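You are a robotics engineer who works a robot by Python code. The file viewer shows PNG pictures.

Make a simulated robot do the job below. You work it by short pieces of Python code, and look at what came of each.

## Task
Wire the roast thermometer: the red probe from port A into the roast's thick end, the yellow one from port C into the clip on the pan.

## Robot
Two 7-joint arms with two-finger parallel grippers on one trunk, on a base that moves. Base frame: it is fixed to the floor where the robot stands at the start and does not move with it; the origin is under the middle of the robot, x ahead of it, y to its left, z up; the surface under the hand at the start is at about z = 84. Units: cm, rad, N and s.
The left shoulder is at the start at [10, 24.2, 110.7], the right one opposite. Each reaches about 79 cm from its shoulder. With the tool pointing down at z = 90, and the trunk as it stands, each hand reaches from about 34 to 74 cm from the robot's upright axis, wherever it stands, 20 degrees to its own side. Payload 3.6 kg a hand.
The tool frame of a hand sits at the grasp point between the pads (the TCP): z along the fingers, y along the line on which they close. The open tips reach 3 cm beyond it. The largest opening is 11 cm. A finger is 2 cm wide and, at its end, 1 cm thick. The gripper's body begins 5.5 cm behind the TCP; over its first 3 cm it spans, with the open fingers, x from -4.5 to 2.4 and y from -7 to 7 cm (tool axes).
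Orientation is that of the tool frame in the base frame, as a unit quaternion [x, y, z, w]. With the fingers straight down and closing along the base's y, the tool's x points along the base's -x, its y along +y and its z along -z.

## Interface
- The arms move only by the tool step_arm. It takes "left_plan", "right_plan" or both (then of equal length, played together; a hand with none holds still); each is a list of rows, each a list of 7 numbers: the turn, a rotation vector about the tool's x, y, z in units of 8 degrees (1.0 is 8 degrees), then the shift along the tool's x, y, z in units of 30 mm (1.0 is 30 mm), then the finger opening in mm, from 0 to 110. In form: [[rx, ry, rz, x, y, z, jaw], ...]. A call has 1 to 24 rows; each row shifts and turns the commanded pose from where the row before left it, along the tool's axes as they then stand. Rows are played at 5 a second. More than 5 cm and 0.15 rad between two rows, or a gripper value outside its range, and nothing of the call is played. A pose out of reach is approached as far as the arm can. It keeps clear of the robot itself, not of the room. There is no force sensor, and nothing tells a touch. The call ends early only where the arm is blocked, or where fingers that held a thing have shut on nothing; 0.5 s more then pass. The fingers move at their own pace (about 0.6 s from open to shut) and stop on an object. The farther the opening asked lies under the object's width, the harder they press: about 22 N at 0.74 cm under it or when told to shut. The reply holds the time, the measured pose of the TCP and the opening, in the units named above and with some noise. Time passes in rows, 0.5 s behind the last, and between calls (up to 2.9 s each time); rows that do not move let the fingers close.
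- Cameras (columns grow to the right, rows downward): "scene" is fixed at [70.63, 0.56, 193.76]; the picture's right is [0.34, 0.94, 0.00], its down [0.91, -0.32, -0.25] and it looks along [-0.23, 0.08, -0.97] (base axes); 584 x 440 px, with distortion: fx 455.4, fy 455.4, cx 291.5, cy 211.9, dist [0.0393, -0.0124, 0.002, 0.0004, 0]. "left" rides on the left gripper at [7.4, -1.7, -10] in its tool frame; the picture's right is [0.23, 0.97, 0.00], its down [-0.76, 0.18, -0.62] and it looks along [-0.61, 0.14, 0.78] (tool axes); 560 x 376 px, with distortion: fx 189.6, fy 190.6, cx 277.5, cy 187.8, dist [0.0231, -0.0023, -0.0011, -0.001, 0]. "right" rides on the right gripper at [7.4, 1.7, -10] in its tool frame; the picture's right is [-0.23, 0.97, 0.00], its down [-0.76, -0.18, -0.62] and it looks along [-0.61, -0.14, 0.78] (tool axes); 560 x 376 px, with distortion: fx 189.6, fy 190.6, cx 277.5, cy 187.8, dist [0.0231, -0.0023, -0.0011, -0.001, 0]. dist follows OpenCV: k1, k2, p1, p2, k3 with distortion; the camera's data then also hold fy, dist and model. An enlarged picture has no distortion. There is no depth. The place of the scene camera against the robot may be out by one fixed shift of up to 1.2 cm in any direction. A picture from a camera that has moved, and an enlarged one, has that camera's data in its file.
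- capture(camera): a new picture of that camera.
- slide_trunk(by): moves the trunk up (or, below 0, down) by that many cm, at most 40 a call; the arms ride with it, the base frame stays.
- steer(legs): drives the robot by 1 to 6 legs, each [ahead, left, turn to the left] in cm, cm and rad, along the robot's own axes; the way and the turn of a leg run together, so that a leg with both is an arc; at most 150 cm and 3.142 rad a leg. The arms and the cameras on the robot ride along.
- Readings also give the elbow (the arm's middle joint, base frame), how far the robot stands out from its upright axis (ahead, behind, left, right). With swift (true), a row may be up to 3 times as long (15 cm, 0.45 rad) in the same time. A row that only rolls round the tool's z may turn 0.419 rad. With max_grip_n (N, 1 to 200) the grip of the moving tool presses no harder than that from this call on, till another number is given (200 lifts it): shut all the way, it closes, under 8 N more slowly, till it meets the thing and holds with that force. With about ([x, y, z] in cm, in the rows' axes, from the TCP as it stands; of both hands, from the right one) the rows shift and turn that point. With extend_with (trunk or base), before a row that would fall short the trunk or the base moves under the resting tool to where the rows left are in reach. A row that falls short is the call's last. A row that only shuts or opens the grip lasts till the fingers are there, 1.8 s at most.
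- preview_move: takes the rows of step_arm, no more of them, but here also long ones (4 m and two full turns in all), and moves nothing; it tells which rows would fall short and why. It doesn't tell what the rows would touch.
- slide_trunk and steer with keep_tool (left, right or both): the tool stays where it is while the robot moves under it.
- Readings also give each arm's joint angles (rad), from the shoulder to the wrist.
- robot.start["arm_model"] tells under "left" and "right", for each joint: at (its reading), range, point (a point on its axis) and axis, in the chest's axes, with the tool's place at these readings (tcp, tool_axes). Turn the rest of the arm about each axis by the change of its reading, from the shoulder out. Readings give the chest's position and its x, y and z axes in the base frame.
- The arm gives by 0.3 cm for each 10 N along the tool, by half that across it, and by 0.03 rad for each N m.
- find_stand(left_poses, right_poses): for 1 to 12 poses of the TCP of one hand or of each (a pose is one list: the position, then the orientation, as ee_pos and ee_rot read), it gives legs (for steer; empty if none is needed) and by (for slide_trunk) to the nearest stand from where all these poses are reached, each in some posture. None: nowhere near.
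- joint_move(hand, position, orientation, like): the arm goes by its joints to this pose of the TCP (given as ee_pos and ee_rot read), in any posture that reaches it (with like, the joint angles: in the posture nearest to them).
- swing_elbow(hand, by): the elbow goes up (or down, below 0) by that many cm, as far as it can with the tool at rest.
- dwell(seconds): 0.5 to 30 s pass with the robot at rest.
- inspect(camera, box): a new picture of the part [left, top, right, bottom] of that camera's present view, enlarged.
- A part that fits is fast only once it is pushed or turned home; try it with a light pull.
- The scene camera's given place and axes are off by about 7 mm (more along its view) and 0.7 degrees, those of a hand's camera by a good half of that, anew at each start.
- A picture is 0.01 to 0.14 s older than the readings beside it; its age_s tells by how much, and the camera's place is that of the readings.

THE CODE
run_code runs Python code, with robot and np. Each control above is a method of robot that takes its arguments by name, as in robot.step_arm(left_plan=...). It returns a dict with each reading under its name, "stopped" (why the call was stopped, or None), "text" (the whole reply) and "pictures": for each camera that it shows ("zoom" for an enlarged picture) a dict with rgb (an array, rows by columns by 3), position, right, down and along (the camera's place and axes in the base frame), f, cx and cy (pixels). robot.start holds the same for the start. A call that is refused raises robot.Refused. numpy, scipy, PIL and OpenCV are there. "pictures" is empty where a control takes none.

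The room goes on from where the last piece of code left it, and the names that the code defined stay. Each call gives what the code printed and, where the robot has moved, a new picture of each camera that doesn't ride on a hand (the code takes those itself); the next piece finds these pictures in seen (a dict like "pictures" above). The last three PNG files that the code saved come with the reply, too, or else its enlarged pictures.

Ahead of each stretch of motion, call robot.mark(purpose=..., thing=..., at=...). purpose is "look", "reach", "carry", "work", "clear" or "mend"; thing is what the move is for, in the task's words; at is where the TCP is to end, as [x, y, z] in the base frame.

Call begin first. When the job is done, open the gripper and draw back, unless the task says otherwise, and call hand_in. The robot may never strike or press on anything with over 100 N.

Request:
begin()

```text
The code runs in /workdir/runs/start0.
clock: 0.0
left_ee_pos: [40.29, 19.81, 111.53]
left_ee_rot: [-0.001, 1.0, 0.0, -0.001]
left_opening: 11.01
left_joint angles: [2.606, 0.822, -1.848, 2.04, 2.861, -2.002, 1.826]
left_elbow: [26.45, 45.15, 126.87]
right_ee_pos: [40.81, -20.19, 119.54]
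right_ee_rot: [0.0, 1.0, 0.0, -0.001]
right_opening: 11.02
right_joint angles: [2.566, 0.763, -1.614, 1.813, -1.82, 2.426, -2.92]
right_elbow: [27.59, -43.75, 127.92]
trunk travel left (down, up): [-22.4, 53.9]
robot x, y, heading: [0.03, -0.18, -0.002]
stands out: [46.1, 27.0, 52.0, 50.1]
chest position: [8.15, 0.08, 111.07]
chest axes: [[0.9746, 0.0, -0.2241], [0.0, 1.0, 0.0], [0.2241, 0.0, 0.9746]]
at 0 s; pictures: scene
```

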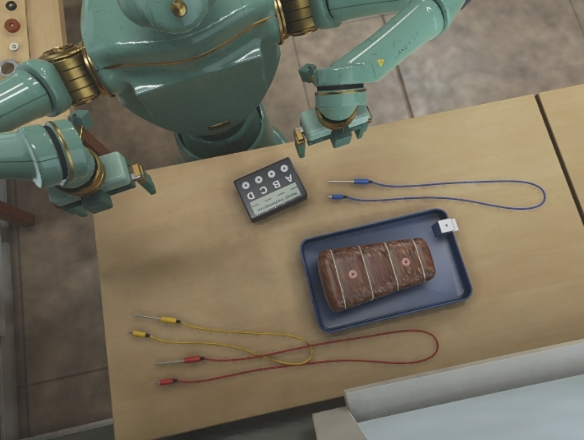

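```python
print(robot.start.keys())
print(robot.start['arm_model'])
p=robot.start['pictures']['scene']
print({k:v for k,v in p.items() if k!='rgb'})
from PIL import Image
Z={}
for n,b in dict(box=[220,145,320,230],pan=[295,195,485,340],tips=[115,295,235,400]).items():
    r=robot.inspect(camera='scene',box=b)
    Z[n]=r['pictures']['zoom']
    print(n,{k:v for k,v in Z[n].items() if k!='rgb'},Z[n]['rgb'].shape)
    Image.fromarray(Z[n]['rgb']).save(n+'.png')
```

```text
dict_keys(['stopped', 'text', 'clock', 'left_ee_pos', 'left_ee_rot', 'left_opening', 'left_joint angles', 'left_elbow', 'right_ee_pos', 'right_ee_rot', 'right_opening', 'right_joint angles', 'right_elbow', 'trunk travel left (down, up)', 'robot x, y, heading', 'stands out', 'chest position', 'chest axes', 'pictures', 'arm_model'])
{'left': {'at': [2.60647, 0.82188, -1.8483, 2.04046, 2.8599, -2.00172, 1.82561], 'range': [[-1.15192, 2.96706], [-0.40143, 2.56563], [-2.56563, 2.56563], [0.03491, 2.51327], [-2.86234, 2.86234], [-2.86234, 2.86234], [-3.00197, 3.00197]], 'point': [[1.93, 17.37, 0.02], [1.93, 24.17, 0.02], [5.18, 31.03, 5.5], [14.49, 45.11, 19.66], [19.61, 37.71, 23.19], [26.92, 19.79, 26.14], [28.16, 19.79, 20.78]], 'axis': [[0.0, -1.0, 0.0], [-0.8605, 0.0, 0.5094], [-0.3469, -0.7324, -0.5859], [0.7254, 0.1865, -0.6625], [-0.3732, 0.9154, -0.1509], [-0.9293, 0.2169, 0.299], [-0.2246, 0.0002, 0.9745]], 'slides': [False, False, False, False, False, False, False], 'tcp': [31.19, 19.78, 7.63], 'tool_axes': [[-0.9745, -0.0018, -0.2246], [-0.0017, 1.0, -0.0006], [0.2246, -0.0002, -0.9745]]}, 'right': {'at': [2.56546, 0.76341, -1.61478, 1.81287, -1.82108, 2.42583, -2.91994], 'range': [[-1.15192, 2.96706], [-0.40143, 2.56563], [-2.56563, 2.56563], [0.03491, 2.51327], [-2.86234, 2.86234], [-2.86234, 2.86234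], [-3.00197, 3.00197]], 'point': [[1.93, -17.37, 0.02], [1.93, -24.17, 0.02], [5.61, -30.64, 5.69], [15.41, -43.64, 20.54], [19.63, -37.11, 26.28], [25.64, -20.14, 34.0], [26.87, -20.14, 28.64]], 'axis': [[0.0, -1.0, 0.0], [0.8389, 0.0, -0.5443], [0.3933, -0.6914, 0.6061], [-0.8215, 0.0318, 0.5693], [0.3066, 0.8665, 0.394], [-0.0738, 0.8445, -0.5304], [0.2238, -0.0003, -0.9746]], 'slides': [False, False, False, False, False, False, False], 'tcp': [29.89, -20.14, 15.48], 'tool_axes': [[-0.9746, -0.0004, -0.2238], [-0.0003, 1.0, -0.0004], [0.2238, -0.0003, -0.9746]]}}
{'position': array([ 70.63,   0.56, 193.76]), 'right': array([0.3352, 0.9422, 0.    ]), 'down': array([ 0.913 , -0.3248, -0.2471]), 'along': array([-0.2328,  0.0828, -0.969 ]), 'f': 455.4, 'cx': 291.5, 'cy': 211.9, 'fy': 455.4, 'dist': array([ 0.0393, -0.0124,  0.002 ,  0.0004,  0.    ]), 'model': 'radial', 'age_s': 0.098}
box {'position': array([ 70.63,   0.56, 193.76]), 'right': array([0.3352, 0.9422, 0.    ]), 'down': array([ 0.913 , -0.3248, -0.2471]), 'along': array([-0.2328,  0.0828, -0.969 ]), 'f': 2372.9, 'cx': 403.8, 'cy': 348.4, 'age_s': 0.098} (443, 584, 3)
pan {'position': array([ 70.63,   0.56, 193.76]), 'right': array([0.3352, 0.9422, 0.    ]), 'down': array([ 0.913 , -0.3248, -0.2471]), 'along': array([-0.2328,  0.0828, -0.969 ]), 'f': 1395.7, 'cx': -7.9, 'cy': 51.9, 'age_s': 0.098} (443, 584, 3)
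tips {'position': array([ 70.63,   0.56, 193.76]), 'right': array([0.3352, 0.9422, 0.    ]), 'down': array([ 0.913 , -0.3248, -0.2471]), 'along': array([-0.2328,  0.0828, -0.969 ]), 'f': 1939.1, 'cx': 784.5, 'cy': -350.8, 'age_s': 0.098} (443, 584, 3)
at 0 s; pictures: box.png, pan.png, tips.png
```

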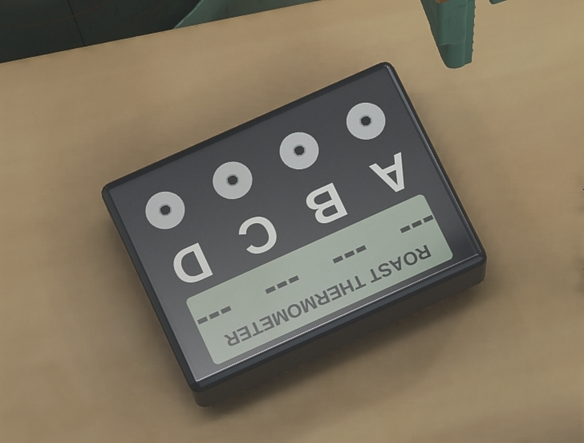

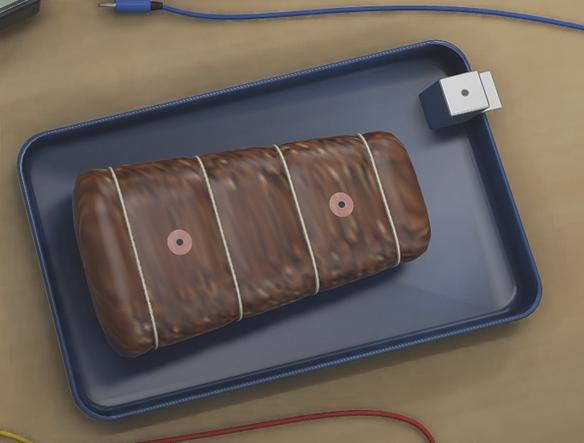

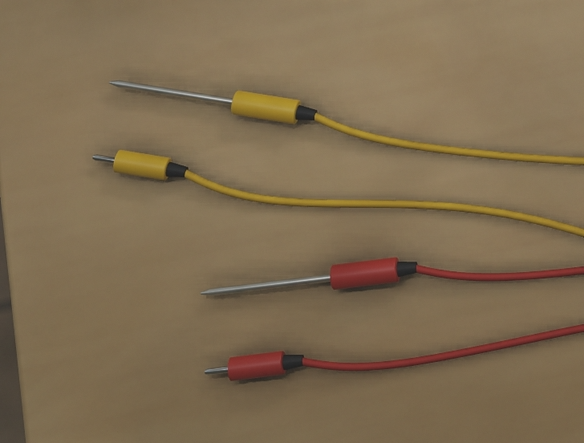

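```python
import cv2
from scipy.spatial.transform import Rotation as R
np.set_printoptions(precision=3,suppress=True,linewidth=160)
def ray(p,u,v):
    if 'dist' in p and p.get('dist') is not None:
        K=np.array([[p['f'],0,p['cx']],[0,p.get('fy',p['f']),p['cy']],[0,0,1.]])
        x,y=cv2.undistortPoints(np.array([[[u,v]]],float),K,np.array(p['dist'],float))[0,0]
    else:
        x=(u-p['cx'])/p['f'];y=(v-p['cy'])/p.get('fy',p['f'])
    d=np.array(p['along'])+x*np.array(p['right'])+y*np.array(p['down'])
    return np.array(p['position'],float),d/np.linalg.norm(d)
def onz(p,u,v,z):
    o,d=ray(p,u,v);return o+d*(z-o[2])/d[2]
def proj(p,P):
    q=np.array(P,float)-p['position']
    c=np.array([q@p['right'],q@p['down'],q@p['along']])
    if p.get('dist') is not None:
        K=np.array([[p['f'],0,p['cx']],[0,p.get('fy',p['f']),p['cy']],[0,0,1.]])
        return cv2.projectPoints(c[None],np.zeros(3),np.zeros(3),K,np.array(p['dist'],float))[0][0,0]
    return np.array([p['cx']+p['f']*c[0]/c[2],p['cy']+p.get('fy',p['f'])*c[1]/c[2]])
def tri(*obs):
    A=np.zeros((3,3));b=np.zeros(3);rs=[]
    for p,u,v in obs:
        o,d=ray(p,u,v);M=np.eye(3)-np.outer(d,d);A+=M;b+=M@o;rs.append((o,M))
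    X=np.linalg.solve(A,b)
    return X,[round(float(np.linalg.norm(M@(X-o))),3) for o,M in rs]
def save(p,n,s=1):
    im=Image.fromarray(p['rgb'])
    if s!=1: im=im.resize((int(im.width*s),int(im.height*s)),Image.LANCZOS)
    im.save(n+'.png')
S0=robot.start['pictures']['scene']
L0=robot.capture(camera='left')['pictures']['left']
R0=robot.capture(camera='right')['pictures']['right']
save(L0,'L0',2);save(R0,'R0',2);save(S0,'S0',2)
for n,uv in dict(ytip=(109,82),yh0=(233,101),yh1=(297,111),yb=(316,115),yptip=(92,157),yp0=(115,161),yp1=(167,168),ypb=(186,172),rtip=(201,293),rh0=(331,278),rh1=(398,270),rb=(417,267),rptip=(205,372),rp0=(229,370),rp1=(283,363),rpb=(303,361)).items():
    print(n,onz(Z['tips'],*uv,84.7))
for n,uv in dict(A=(365.5,121),B=(299,150),C=(232,180),D=(165,210)).items():
    print(n,onz(Z['box'],*uv,88))
for n,uv in dict(thick=(179.5,242),thin=(341,204),clip=(465,92.5)).items():
    print(n,onz(Z['pan'],*uv,92))
```

```text
ytip [ 55.105 -33.294  84.7  ]
yh0 [ 58.369 -27.152  84.7  ]
yh1 [ 60.058 -23.995  84.7  ]
yb [ 60.611 -23.075  84.7  ]
yptip [ 58.664 -35.178  84.7  ]
yp0 [ 59.288 -34.053  84.7  ]
yp1 [ 60.592 -31.484  84.7  ]
ypb [ 61.141 -30.567  84.7  ]
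rtip [ 67.461 -31.457  84.7  ]
rh0 [ 69.057 -24.688  84.7  ]
rh1 [ 69.869 -21.186  84.7  ]
rb [ 70.063 -20.18   84.7  ]
rptip [ 71.385 -32.314  84.7  ]
rp0 [ 71.715 -31.088  84.7  ]
rp1 [ 72.337 -28.295  84.7  ]
rpb [ 72.596 -27.267  84.7  ]
A [34.191 11.604 88.   ]
B [34.504  8.182 88.   ]
C [34.853  4.743 88.   ]
D [35.201  1.327 88.   ]
thick [64.192 17.313 92.   ]
thin [65.571 29.469 92.   ]
clip [60.97  41.485 92.   ]
at 0 s; pictures: L0.png, R0.png, S0.png
```

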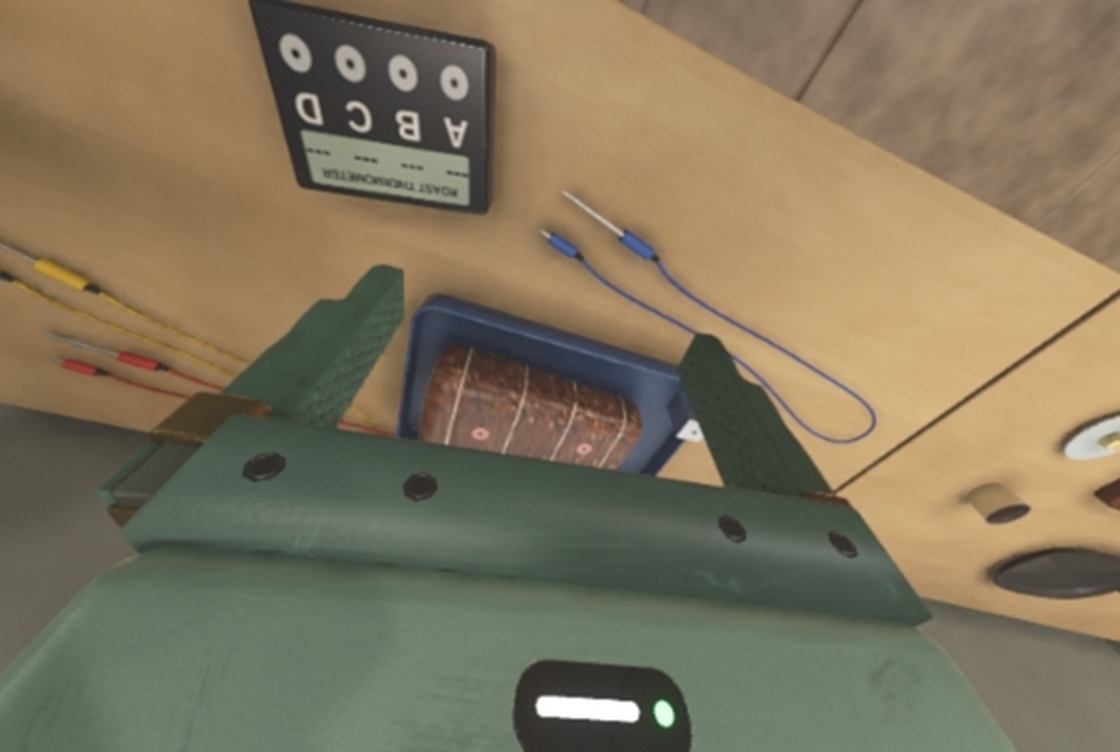

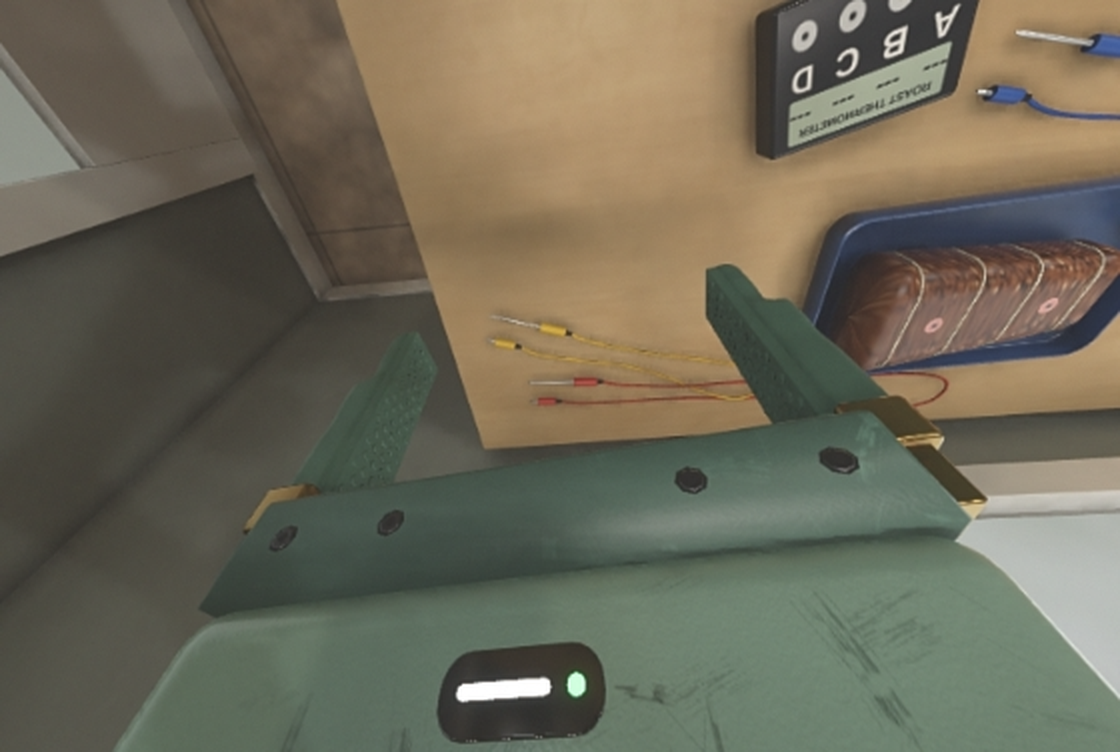

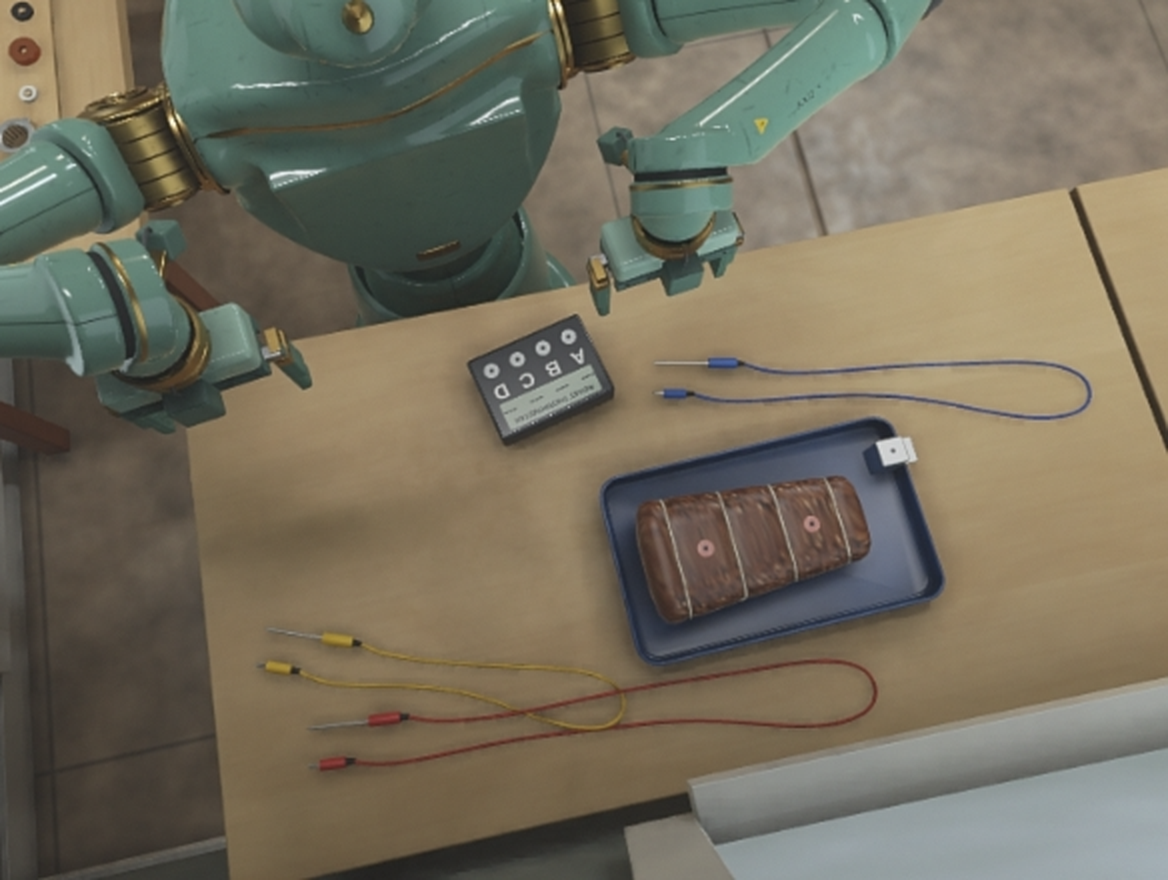

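```python
def zoom(cam,c,w=None):
    W,H=(584,440) if cam=='scene' else (560,376)
    if w is None: w=W/6
    h=w*H/W
    l=int(round(min(max(c[0]-w/2,0),W-w)));t=int(round(min(max(c[1]-h/2,0),H-h)))
    return robot.inspect(camera=cam,box=[l,t,min(W,int(round(l+w))),min(H,int(round(t+h)))])['pictures']['zoom']
def mont(ps,n,cols=2):
    ims=[p['rgb'] if isinstance(p,dict) else p for p in ps]
    rows=(len(ims)+cols-1)//cols
    M=np.zeros((rows*500,cols*600,3),np.uint8)
    for i,im in enumerate(ims):
        r,c=divmod(i,cols);im=im[:500,:600];M[r*500:r*500+im.shape[0],c*600:c*600+im.shape[1]]=im
    Image.fromarray(M).save(n+'.png')
Z['cross']=zoom('scene',(285,352))
Z['sclip']=zoom('scene',(445,228))
Z['sthick']=zoom('scene',(352,274))
Z['Lbox']=zoom('left',(187,50),140)
Z['Lroast']=zoom('left',(265,200),130)
Z['Lclip']=zoom('left',(340,210))
Z['Rroast']=zoom('right',(485,150),150)
Z['Rtips']=zoom('right',(275,180))
Z['Rbox']=zoom('right',(432,40),120)
mont([Z['cross'],Z['sclip'],Z['sthick'],Z['Lbox']],'a')
mont([Z['Lroast'],Z['Lclip'],Z['Rroast'],Z['Rtips']],'b')
save(Z['Rbox'],'c')
for uv in [(93,214),(536,95),(115,438),(345,391),(584,338)]: print(onz(S0,*uv,84))
```

```text
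[ 28.297 -36.398  84.   ]
[35.835 81.162 84.   ]
[ 79.2   -43.335  84.   ]
[87.344  7.352 84.   ]
[94.616 62.999 84.   ]
at 0 s; pictures: a.png, b.png, c.png
```

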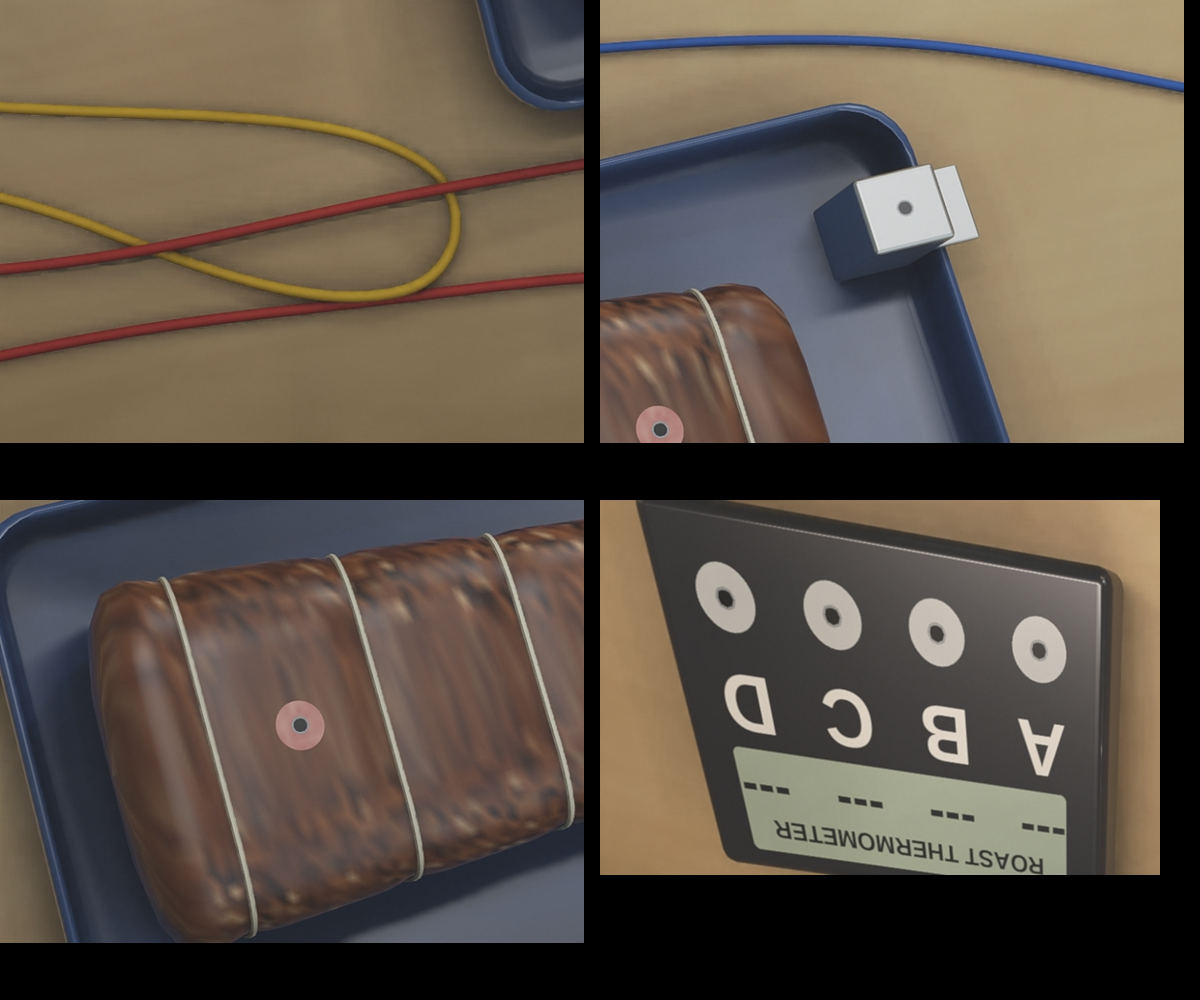

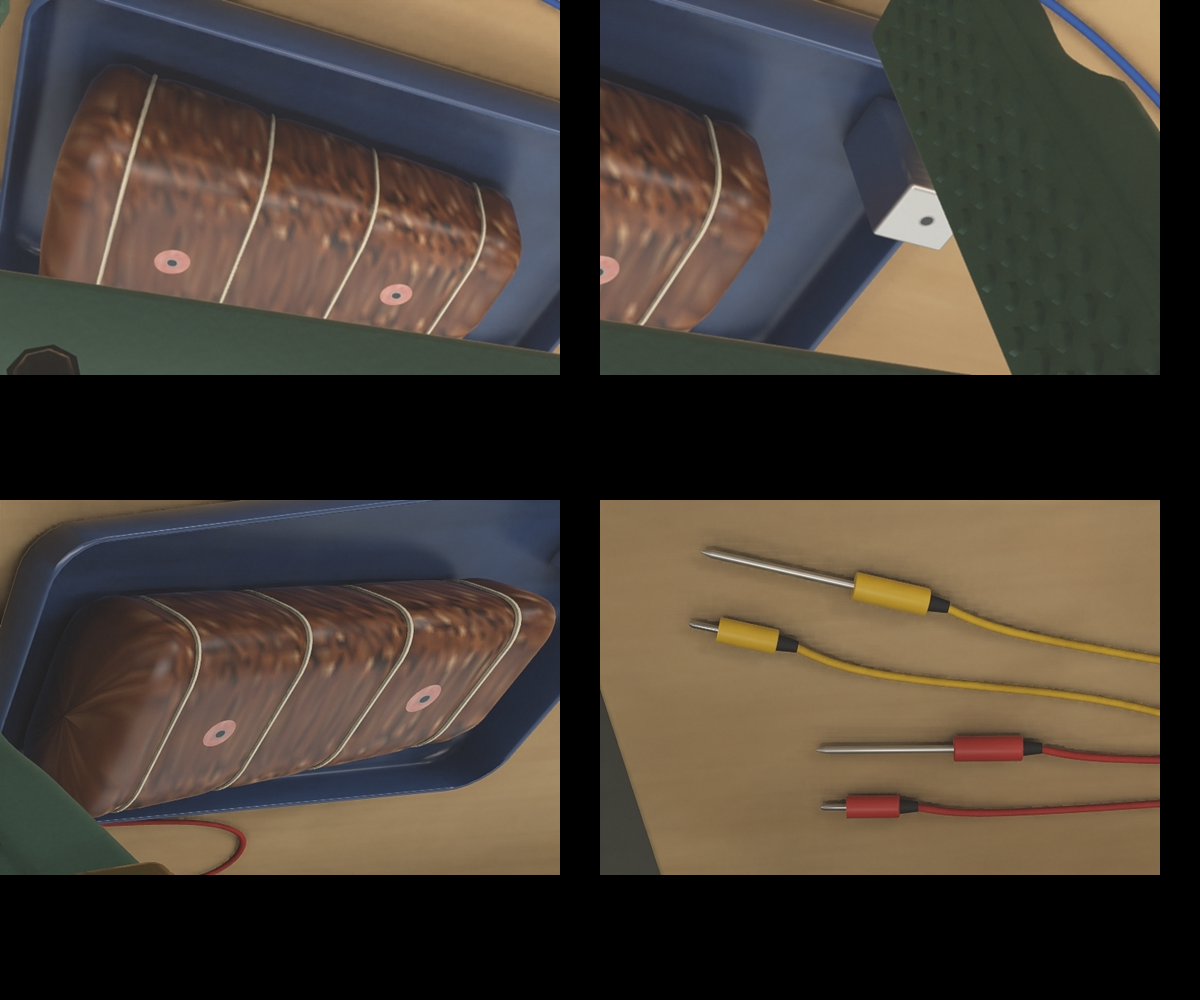

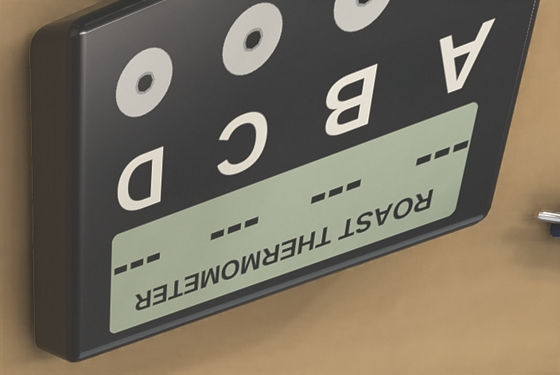

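```python
for k in ['Lbox','Lroast','Lclip','Rroast','Rtips','Rbox']: print(k,{a:b for a,b in Z[k].items() if a!='rgb'})
r=robot.capture(camera='right');print(r.keys());print(r['text'])
OB={
'A':[('scene',Z['box'],365.5,121),('left',Z['Lbox'],438.7,149.7)],
'B':[('scene',Z['box'],299,150),('left',Z['Lbox'],336.5,132.7)],
'C':[('scene',Z['box'],232,180),('left',Z['Lbox'],232,115.3),('right',Z['Rbox'],252.5,39)],
'D':[('scene',Z['box'],165,210),('left',Z['Lbox'],125.5,97.5),('right',Z['Rbox'],144,82.3)],
'thick':[('scene',Z['sthick'],299.7,224.7),('left',Z['Lroast'],172,262.5),('right',Z['Rroast'],219.5,233.5)],
'thin':[('scene',Z['sclip'],59.7,429),('left',Z['Lroast'],396,295),('right',Z['Rroast'],424,198.7)],
'clip':[('scene',Z['sclip'],304.7,207.3),('left',Z['Lclip'],326.5,220.5)],
'ytip':[('scene',Z['tips'],109,82),('right',Z['Rtips'],101,51)],
'yptip':[('scene',Z['tips'],92,157),('right',Z['Rtips'],89,122)],
'rtip':[('scene',Z['tips'],201,293),('right',Z['Rtips'],216,248)],
'rptip':[('scene',Z['tips'],205,372),('right',Z['Rtips'],221,306)],
'yb':[('scene',Z['tips'],316,115),('right',Z['Rtips'],349,107)],
'ypb':[('scene',Z['tips'],186,172),('right',Z['Rtips'],197.5,147)],
'rb':[('scene',Z['tips'],417,267),('right',Z['Rtips'],442,248)],
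'rpb':[('scene',Z['tips'],303,361),('right',Z['Rtips'],318,306.5)],
}
for k,v in OB.items(): print(k,*tri(*[o[1:] for o in v]))
```

```text
Lbox {'position': array([ 32.85,  18.12, 121.55]), 'right': array([-0.23 ,  0.973,  0.   ]), 'down': array([0.761, 0.179, 0.624]), 'along': array([ 0.607,  0.143, -0.782]), 'f': 774.7, 'cx': 641.1, 'cy': 735.2, 'age_s': 0.041}
Lroast {'position': array([ 32.85,  18.12, 121.55]), 'right': array([-0.23 ,  0.973,  0.   ]), 'down': array([0.761, 0.179, 0.624]), 'along': array([ 0.607,  0.143, -0.782]), 'f': 819.5, 'cx': 333.3, 'cy': 137.5, 'age_s': 0.041}
Lclip {'position': array([ 32.85,  18.12, 121.55]), 'right': array([-0.23 ,  0.973,  0.   ]), 'down': array([0.761, 0.179, 0.624]), 'along': array([ 0.607,  0.143, -0.782]), 'f': 1136.9, 'cx': -90.1, 'cy': 52.4, 'age_s': 0.041}
Rroast {'position': array([ 33.55, -18.61, 129.54]), 'right': array([ 0.226,  0.974, -0.   ]), 'down': array([ 0.763, -0.177,  0.622]), 'along': array([ 0.606, -0.141, -0.783]), 'f': 718.7, 'cx': -485.8, 'cy': 325.7, 'age_s': 0.03}
Rtips {'position': array([ 33.55, -18.61, 129.54]), 'right': array([ 0.226,  0.974, -0.   ]), 'down': array([ 0.763, -0.177,  0.622]), 'along': array([ 0.606, -0.141, -0.783]), 'f': 1136.9, 'cx': 297.6, 'cy': 231.1, 'age_s': 0.03}
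Rbox {'position': array([ 33.55, -18.61, 129.54]), 'right': array([ 0.226,  0.974, -0.   ]), 'down': array([ 0.763, -0.177,  0.622]), 'along': array([ 0.606, -0.141, -0.783]), 'f': 900.9, 'cx': -435.8, 'cy': 864.7, 'age_s': 0.03}
dict_keys(['stopped', 'text', 'taken', 'pictures'])
taken
A [35.006 11.64  89.848] [0.288, 0.288]
B [35.294  8.306 89.63 ] [0.331, 0.331]
C [35.681  4.713 88.781] [0.534, 0.322, 0.367]
D [36.018  1.339 88.763] [0.533, 0.324, 0.362]
thick [64.423 17.092 93.106] [0.184, 0.229, 0.251]
thin [65.735 29.396 91.715] [0.234, 0.179, 0.274]
clip [60.932 41.625 91.07 ] [0.206, 0.206]
ytip [ 55.369 -32.548  86.483] [0.184, 0.184]
yptip [ 58.849 -34.429  86.218] [0.24, 0.24]
rtip [ 67.494 -30.87   85.926] [0.218, 0.218]
rptip [ 71.375 -31.716  85.84 ] [0.243, 0.243]
yb [ 60.734 -22.656  86.194] [0.095, 0.095]
ypb [ 61.271 -29.953  86.221] [0.173, 0.173]
rb [ 70.048 -19.839  85.885] [0.115, 0.115]
rpb [ 72.559 -26.778  85.82 ] [0.198, 0.198]
at 0 s; pictures: none, as the robot has not moved
```

```python
Z['Rf1']=zoom('right',(195,200),120)
Z['Rf2']=zoom('right',(378,165),120)
Z['Sf']=zoom('scene',(120,180))
Z['Sf2']=zoom('scene',(330,120))
save(Z['Rf1'],'a',2);save(Z['Rf2'],'b',2);mont([Z['Sf'],Z['Sf2']],'c')
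print(robot.start['text'])
print(robot.start['right_ee_pos'],robot.start['right_ee_rot'])
print(list(Z['Rf1']['right']),list(Z['Rf1']['down']),list(Z['Rf1']['along']))
```

```text
clock: 0.0
left_ee_pos: [40.29, 19.81, 111.53]
left_ee_rot: [-0.001, 1.0, 0.0, -0.001]
left_opening: 11.01
left_joint angles: [2.606, 0.822, -1.848, 2.04, 2.861, -2.002, 1.826]
left_elbow: [26.45, 45.15, 126.87]
right_ee_pos: [40.81, -20.19, 119.54]
right_ee_rot: [0.0, 1.0, 0.0, -0.001]
right_opening: 11.02
right_joint angles: [2.566, 0.763, -1.614, 1.813, -1.82, 2.426, -2.92]
right_elbow: [27.59, -43.75, 127.92]
trunk travel left (down, up): [-22.4, 53.9]
robot x, y, heading: [0.03, -0.18, -0.002]
stands out: [46.1, 27.0, 52.0, 50.1]
chest position: [8.15, 0.08, 111.07]
chest axes: [[0.9746, 0.0, -0.2241], [0.0, 1.0, 0.0], [0.2241, 0.0, 0.9746]]
[40.81, -20.19, 119.54] [0.0, 1.0, 0.0, -0.001]
[np.float64(0.2262), np.float64(0.9741), np.float64(-0.0003)] [np.float64(0.7626), np.float64(-0.1768), np.float64(0.6222)] [np.float64(0.606), np.float64(-0.1409), np.float64(-0.7828)]
at 0 s; pictures: a.png, b.png, c.png
```

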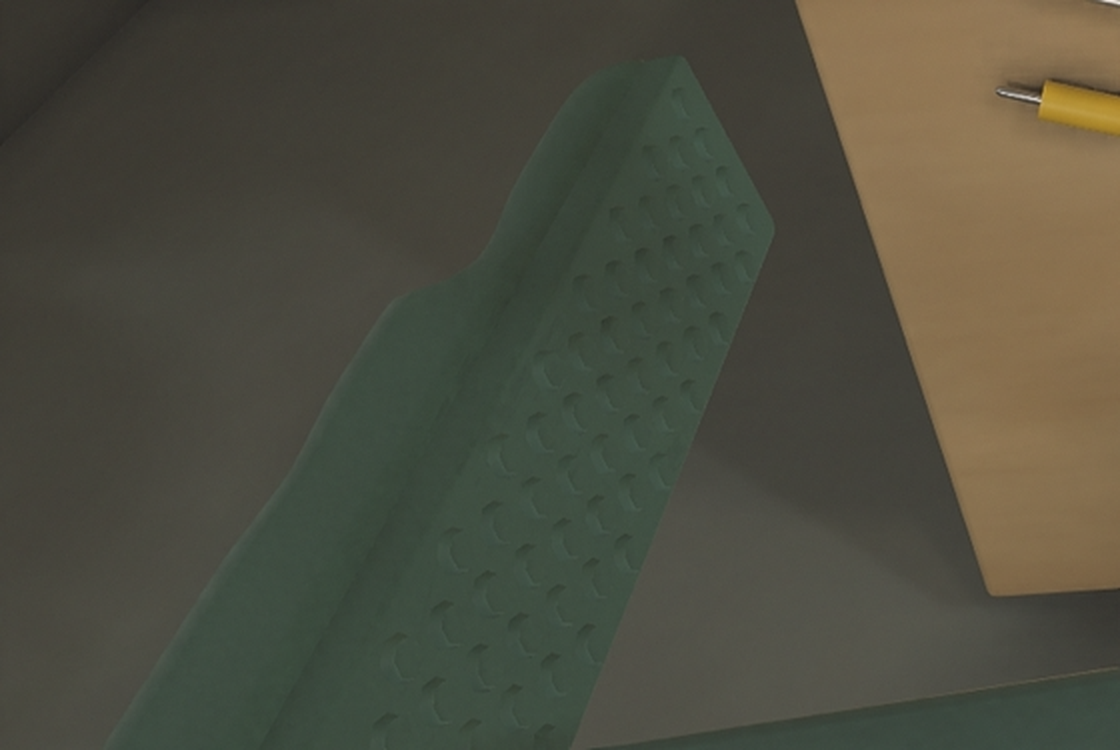

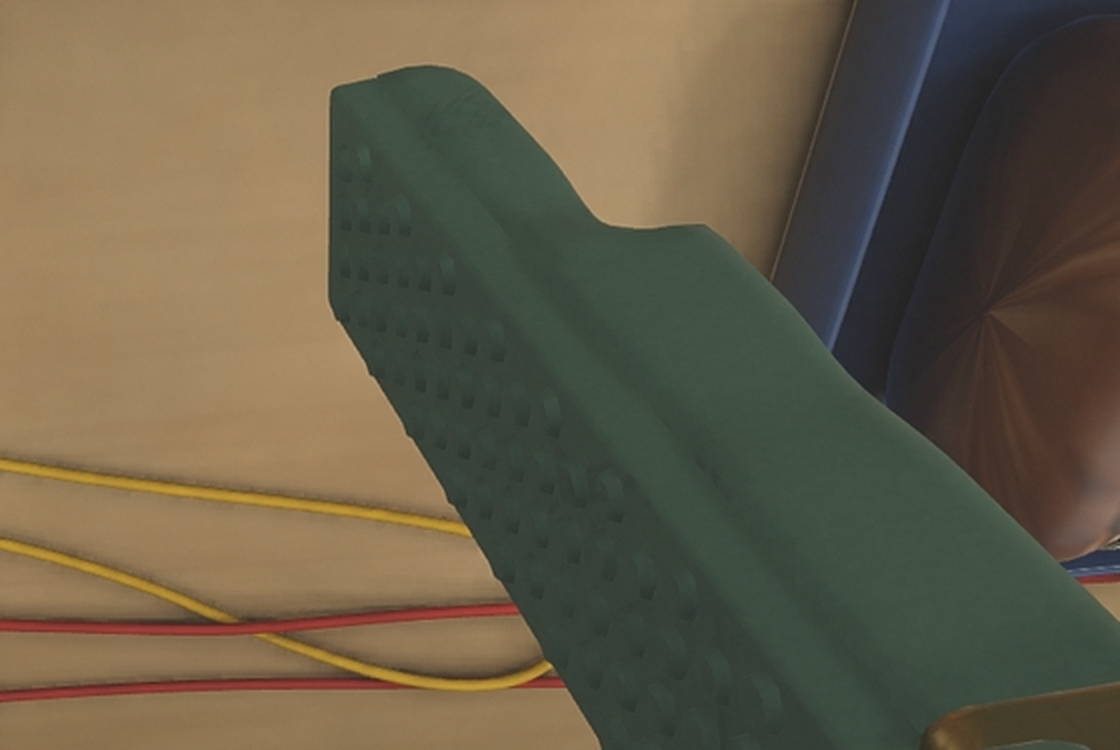

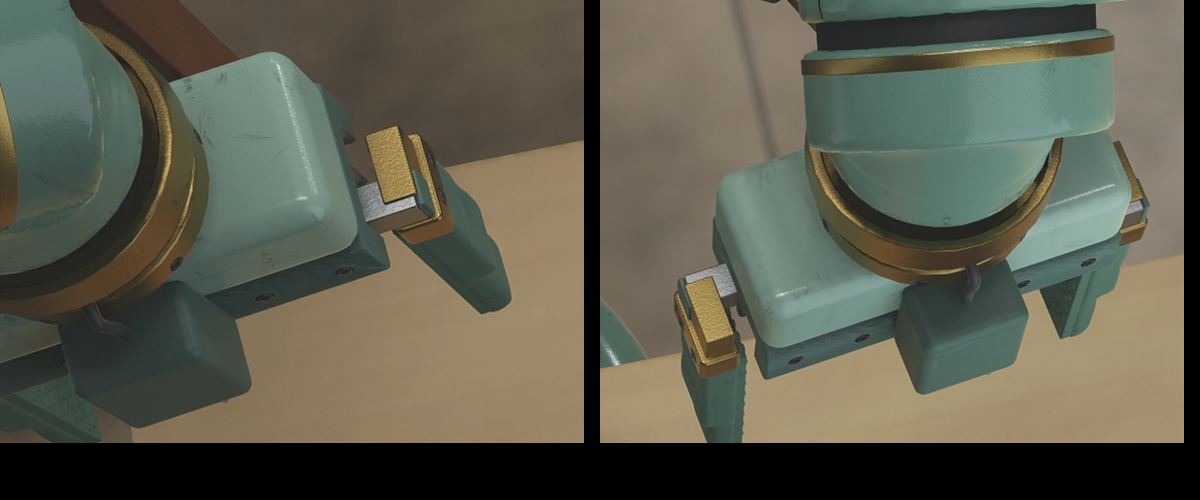

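```python
st=robot.start
def pose(s,h='right'): return np.array(s[h+'_ee_pos'],float),R.from_quat(s[h+'_ee_rot'])
P0,Q0=pose(st)
def totool(p,u,v,y,P,Q):
    o,d=ray(p,u,v);o=Q.inv().apply(o-P);d=Q.inv().apply(d);return o+d*(y-o[1])/d[1]
for uv in [(683,56),(776,230),(572,748),(530,350),(440,520)]: print(totool(Z['Rf1'],uv[0]/2-.25,uv[1]/2-.25,-5.5,P0,Q0))
for uv in [(331,88),(329,304),(605,748),(600,460)]: print(totool(Z['Rf2'],uv[0]/2-.25,uv[1]/2-.25,5.5,P0,Q0))
print('cam in tool',Q0.inv().apply(R0['position']-P0),[Q0.inv().apply(R0[k]) for k in ['right','down','along']])
def frame(zv,yv):
    zv=np.array(zv,float);zv/=np.linalg.norm(zv);yv=np.array(yv,float);yv-=zv*(yv@zv);yv/=np.linalg.norm(yv)
    return R.from_matrix(np.c_[np.cross(yv,zv),yv,zv])
def Qdir(az,lean):
    # fingers lean from straight down by lean (deg) toward azimuth az (deg); camera (+x) on the upper side
    a=np.radians(az);l=np.radians(lean);h=np.array([np.cos(a),np.sin(a),0])
    zv=h*np.sin(l)+np.array([0,0,-np.cos(l)]);xv=h*np.cos(l)+np.array([0,0,np.sin(l)])
    return R.from_matrix(np.c_[xv,np.cross(zv,xv),zv])
print(Qdir(-103,30).as_matrix())
```

```text
[ 0.692 -5.5    2.811]
[-1.218 -5.5    2.807]
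[-1.217 -5.5   -2.824]
[ 0.677 -5.5   -0.924]
[ 0.682 -5.5   -2.499]
[0.798 5.5   2.789]
[-1.086  5.5    2.757]
[-1.053  5.5   -2.487]
[ 0.691  5.5   -1.985]
cam in tool [ 7.28   1.58  -9.985] [array([-0.226,  0.974, -0.   ]), array([-0.761, -0.177, -0.624]), array([-0.608, -0.141,  0.782])]
[[-0.195 -0.974 -0.112]
 [-0.844  0.225 -0.487]
 [ 0.5    0.    -0.866]]
at 0 s; pictures: none, as the robot has not moved
```

```python
from scipy.spatial.transform import Slerp
from scipy.interpolate import CubicSpline, PchipInterpolator
def rows_from(P,Q,poses):
    rows=[]
    for p,q,j in poses:
        w=(Q.inv()*q).as_rotvec();d=Q.inv().apply(np.array(p)-P)
        rows.append([float(x) for x in list(w/np.radians(8))+list(d/3)+[j]]);P,Q=np.array(p),q
    return rows
def pl(p,q): return [float(x) for x in list(p)+list(q.as_quat())]
LEAN=35
def tcp_for(G,q,g=(0.5,0,2.68)): return np.array(G)-q.apply(g)
qs=dict(rp=Qdir(77,-LEAN),rh=Qdir(77,-LEAN),yp=Qdir(62,-LEAN),yh=Qdir(62,-LEAN),A=Qdir(77,90-LEAN),C=Qdir(77,90-LEAN),thick=Qdir(45,90-LEAN),clip=Qdir(45,90-LEAN))
Gs=dict(rp=(72.2,-29,84.8),rh=(69.6,-22,84.8),yp=(60.3,-32,84.8),yh=(59.6,-25,84.8),A=(35.3,11.6,90.5),C=(35.7,4.7,90.5),thick=(64.4,17,95),clip=(61,41.6,93))
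PS={k:pl(tcp_for(Gs[k],qs[k]),qs[k]) for k in qs}
for k in PS: print(k,robot.find_stand(right_poses=[PS[k]])['text'])
print(robot.find_stand(right_poses=[PS[k] for k in PS if k!='clip'])['text'])
print(robot.find_stand(right_poses=[PS[k] for k in PS])['text'])
for k in PS:
    print(k,robot.preview_move(right_plan=rows_from(P0,Q0,[(tcp_for(Gs[k],qs[k]),qs[k],40)]))['text'])
```

```text
rp legs: [[7.5, 0.0, 0.0], [0.0, 0.0, 0.524]]
by: 0.0
rh legs: [[0.0, 0.0, 0.524]]
by: -10.0
yp legs: []
by: -20.0
yh legs: [[7.5, 7.5, 0.0]]
by: 0.0
A legs: []
by: 0.0
C legs: []
by: 0.0
thick legs: []
by: -10.0
clip legs: [[7.5, 22.5, 0.0]]
by: 0.0
legs: [[15.0, 15.0, 0.0], [0.0, 0.0, 0.524]]
by: 20.0
legs: [[15.0, 15.0, 0.0], [0.0, 0.0, 0.524]]
by: 20.0
rp right hand would fall short: row 1 (row 1: the arm is stretched; short by 5.4 cm and 0.209 rad; the last pose is in reach with the trunk moved by -15.0 cm; with extend_with the robot looks for a place from which the rows are in reach)
rh right hand would fall short: row 1 (row 1: the arm is stretched; short by 3.9 cm and 0.157 rad; the last pose is in reach with the trunk moved by -10.0 cm; with extend_with the robot looks for a place from which the rows are in reach)
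yp every row is in reach
yh every row is in reach
A every row is in reach
C every row is in reach
thick every row is in reach
clip right hand would fall short: row 1 (row 1: joint 2 at its end (1 is at the shoulder); short by 11.4 cm and 0.419 rad; no clear posture reaches the last pose from here; it does with the base 14.1 cm ahead and 14.1 to the left; with extend_with the robot looks for a place from which the rows are in reach)
at 0 s; pictures: scene
```

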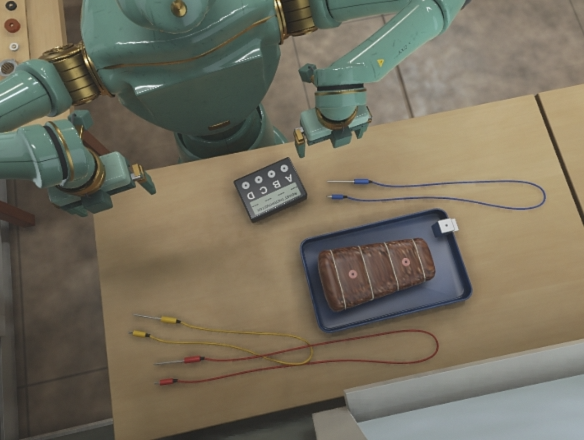

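```python
Z['base']=zoom('scene',(225,120),170)
Z['side']=zoom('scene',(80,90),240)
save(Z['base'],'a',2);save(Z['side'],'b',2)
for uv,z in [((286,146),15),((286,146),30),((280,135),15),((280,135),30),((220,135),100),((220,135),105),((64,20),75),((64,20),84),((60,0),75)]: print(uv,z,onz(S0,*uv,z))
def prev_turn(phi,seq):
    T=R.from_euler('z',-phi)
    return robot.preview_move(right_plan=rows_from(P0,Q0,[(T.apply(p),T*q,30) for p,q in seq]))['text']
up=np.array([0,0,1.])
for phi in [0.35,0.45,0.55,0.65,0.8]:
    seq=[]
    for k in ['rp','A','rh','thick','yp','C','yh','clip']:
        p=tcp_for(Gs[k],qs[k]);seq+=[(p+8*up,qs[k]),(p,qs[k]),(p+10*up,qs[k])]
    print(phi,prev_turn(phi,seq))
```

```text
(286, 146) 15 [-0.046 23.243 15.   ]
(286, 146) 30 [ 5.884 21.34  30.   ]
(280, 135) 15 [-5.599 22.508 15.   ]
(280, 135) 30 [ 0.797 20.666 30.   ]
(220, 135) 100 [ 26.197  -0.467 100.   ]
(220, 135) 105 [ 28.567  -0.412 105.   ]
(64, 20) 75 [-36.227 -33.3    75.   ]
(64, 20) 84 [-28.129 -30.734  84.   ]
(60, 0) 75 [-43.38  -32.847  75.   ]
Traceback (most recent call last):
  File "code8", line 14, in <module>
    print(phi,prev_turn(phi,seq))
              ~~~~~~~~~^^^^^^^^^
  File "code8", line 8, in prev_turn
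    return robot.preview_move(right_plan=rows_from(P0,Q0,[(T.apply(p),T*q,30) for p,q in seq]))['text']
           ~~~~~~~~~~~~~~~~~~^^^^^^^^^^^^^^^^^^^^^^^^^^^^^^^^^^^^^^^^^^^^^^^^^^^^^^^^^^^^^^^^^^
Refused: row 19 goes too far
at 0 s; pictures: scene, a.png, b.png
```

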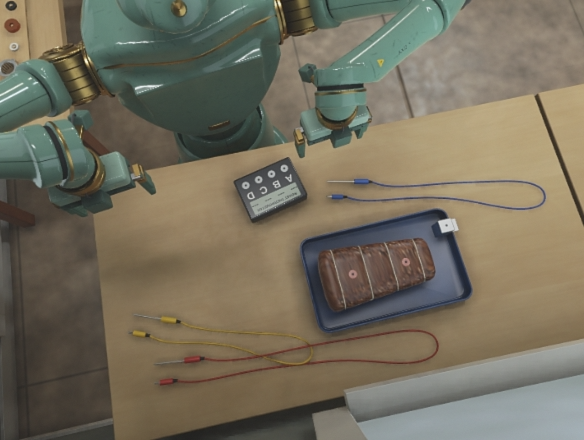

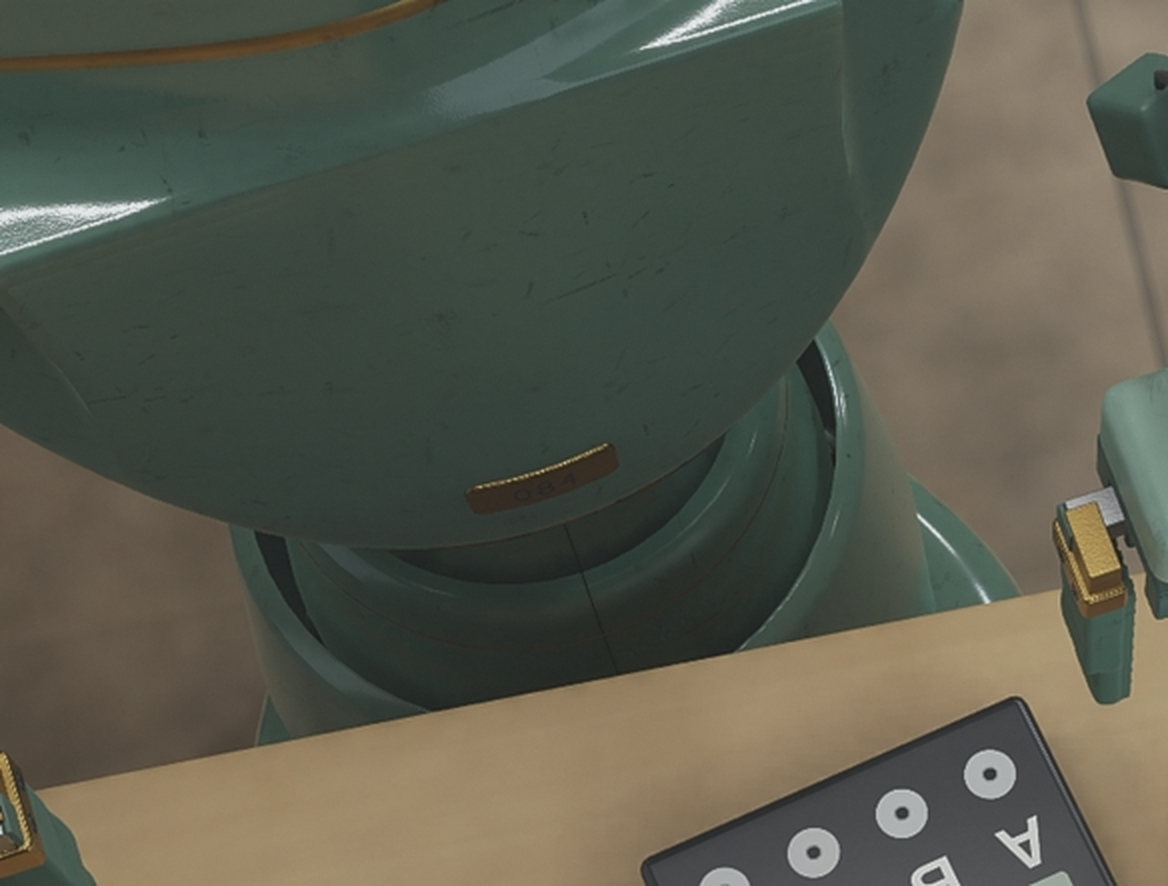

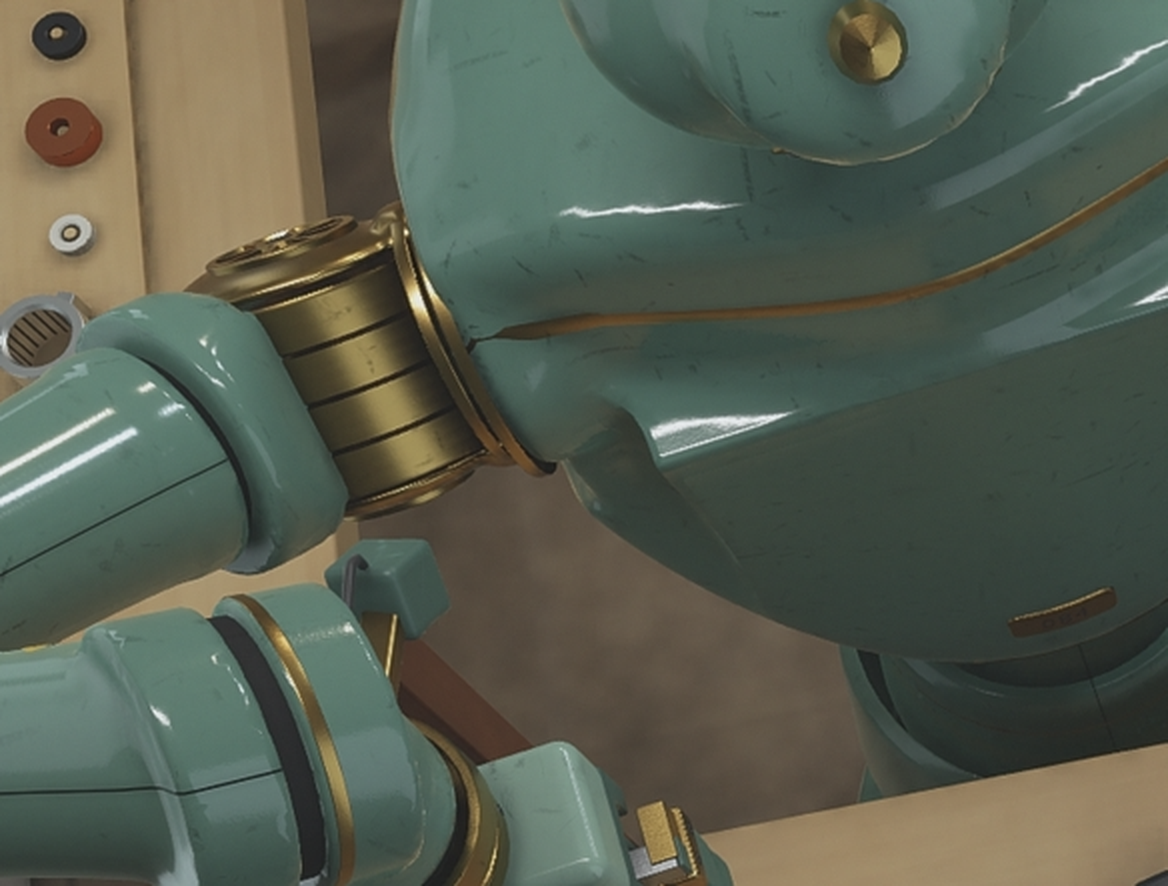

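```python
for phi in [0.3,0.4,0.5,0.6,0.75]:
  for ks in (['rp','A','rh','thick'],['yp','C','yh','clip']):
    seq=[]
    for k in ks:
        p=tcp_for(Gs[k],qs[k]);seq+=[(p+6*up,qs[k]),(p,qs[k]),(p+8*up,qs[k])]
    print(phi,ks,prev_turn(phi,seq))
```

```text
0.3 ['rp', 'A', 'rh', 'thick'] right hand would fall short: row 4, 5, 6, 7 (row 4: joint 4 at its end (1 is at the shoulder); short by 8.7 cm and 0.262 rad; another posture of the arm reaches the last pose; with extend_with the robot looks for a place from which the rows are in reach)
0.3 ['yp', 'C', 'yh', 'clip'] right hand would fall short: row 4, 5, 6, 7 (row 4: joint 4 at its end (1 is at the shoulder); short by 12.1 cm and 0.454 rad; another posture of the arm reaches the last pose; with extend_with the robot looks for a place from which the rows are in reach)
0.4 ['rp', 'A', 'rh', 'thick'] right hand would fall short: row 4, 5, 6, 7 (row 4: joint 4 at its end (1 is at the shoulder); short by 12.5 cm and 0.367 rad; another posture of the arm reaches the last pose; with extend_with the robot looks for a place from which the rows are in reach)
0.4 ['yp', 'C', 'yh', 'clip'] right hand would fall short: row 4, 5, 6, 7 (row 4: joint 4 at its end (1 is at the shoulder); short by 14.7 cm and 0.559 rad; another posture of the arm reaches the last pose; with extend_with the robot looks for a place from which the rows are in reach)
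0.5 ['rp', 'A', 'rh', 'thick'] right hand would fall short: row 4, 5, 6, 7 (row 4: joint 4 at its end (1 is at the shoulder); short by 15.5 cm and 0.471 rad; another posture of the arm reaches the last pose; with extend_with the robot looks for a place from which the rows are in reach)
0.5 ['yp', 'C', 'yh', 'clip'] right hand would fall short: row 4, 5, 6, 7 (row 4: joint 4 at its end (1 is at the shoulder); short by 16.8 cm and 0.628 rad; another posture of the arm reaches the last pose; with extend_with the robot looks for a place from which the rows are in reach)
0.6 ['rp', 'A', 'rh', 'thick'] right hand would fall short: row 4, 5, 6, 7 (row 4: joint 4 at its end (1 is at the shoulder); short by 17.9 cm and 0.541 rad; another posture of the arm reaches the last pose; with extend_with the robot looks for a place from which the rows are in reach)
0.6 ['yp', 'C', 'yh', 'clip'] right hand would fall short: row 1, 2, 3, 4, 5, 6, 7 (row 1: joint 1, 3, 6 at its end (1 is at the shoulder); short by 15.3 cm and 0.855 rad; another posture of the arm reaches the last pose; with extend_with the robot looks for a place from which the rows are in reach)
0.75 ['rp', 'A', 'rh', 'thick'] right hand would fall short: row 1, 2, 3, 4, 5, 6, 7 (row 1: joint 1, 5, 6 at its end (1 is at the shoulder); short by 25.2 cm and 1.134 rad; another posture of the arm reaches the last pose; with extend_with the robot looks for a place from which the rows are in reach)
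0.75 ['yp', 'C', 'yh', 'clip'] right hand would fall short: row 1, 2, 3, 4, 5, 6, 7 (row 1: joint 1, 6 at its end (1 is at the shoulder); short by 30.8 cm and 1.606 rad; another posture of the arm reaches the last pose; with extend_with the robot looks for a place from which the rows are in reach)
at 0 s; pictures: scene
```

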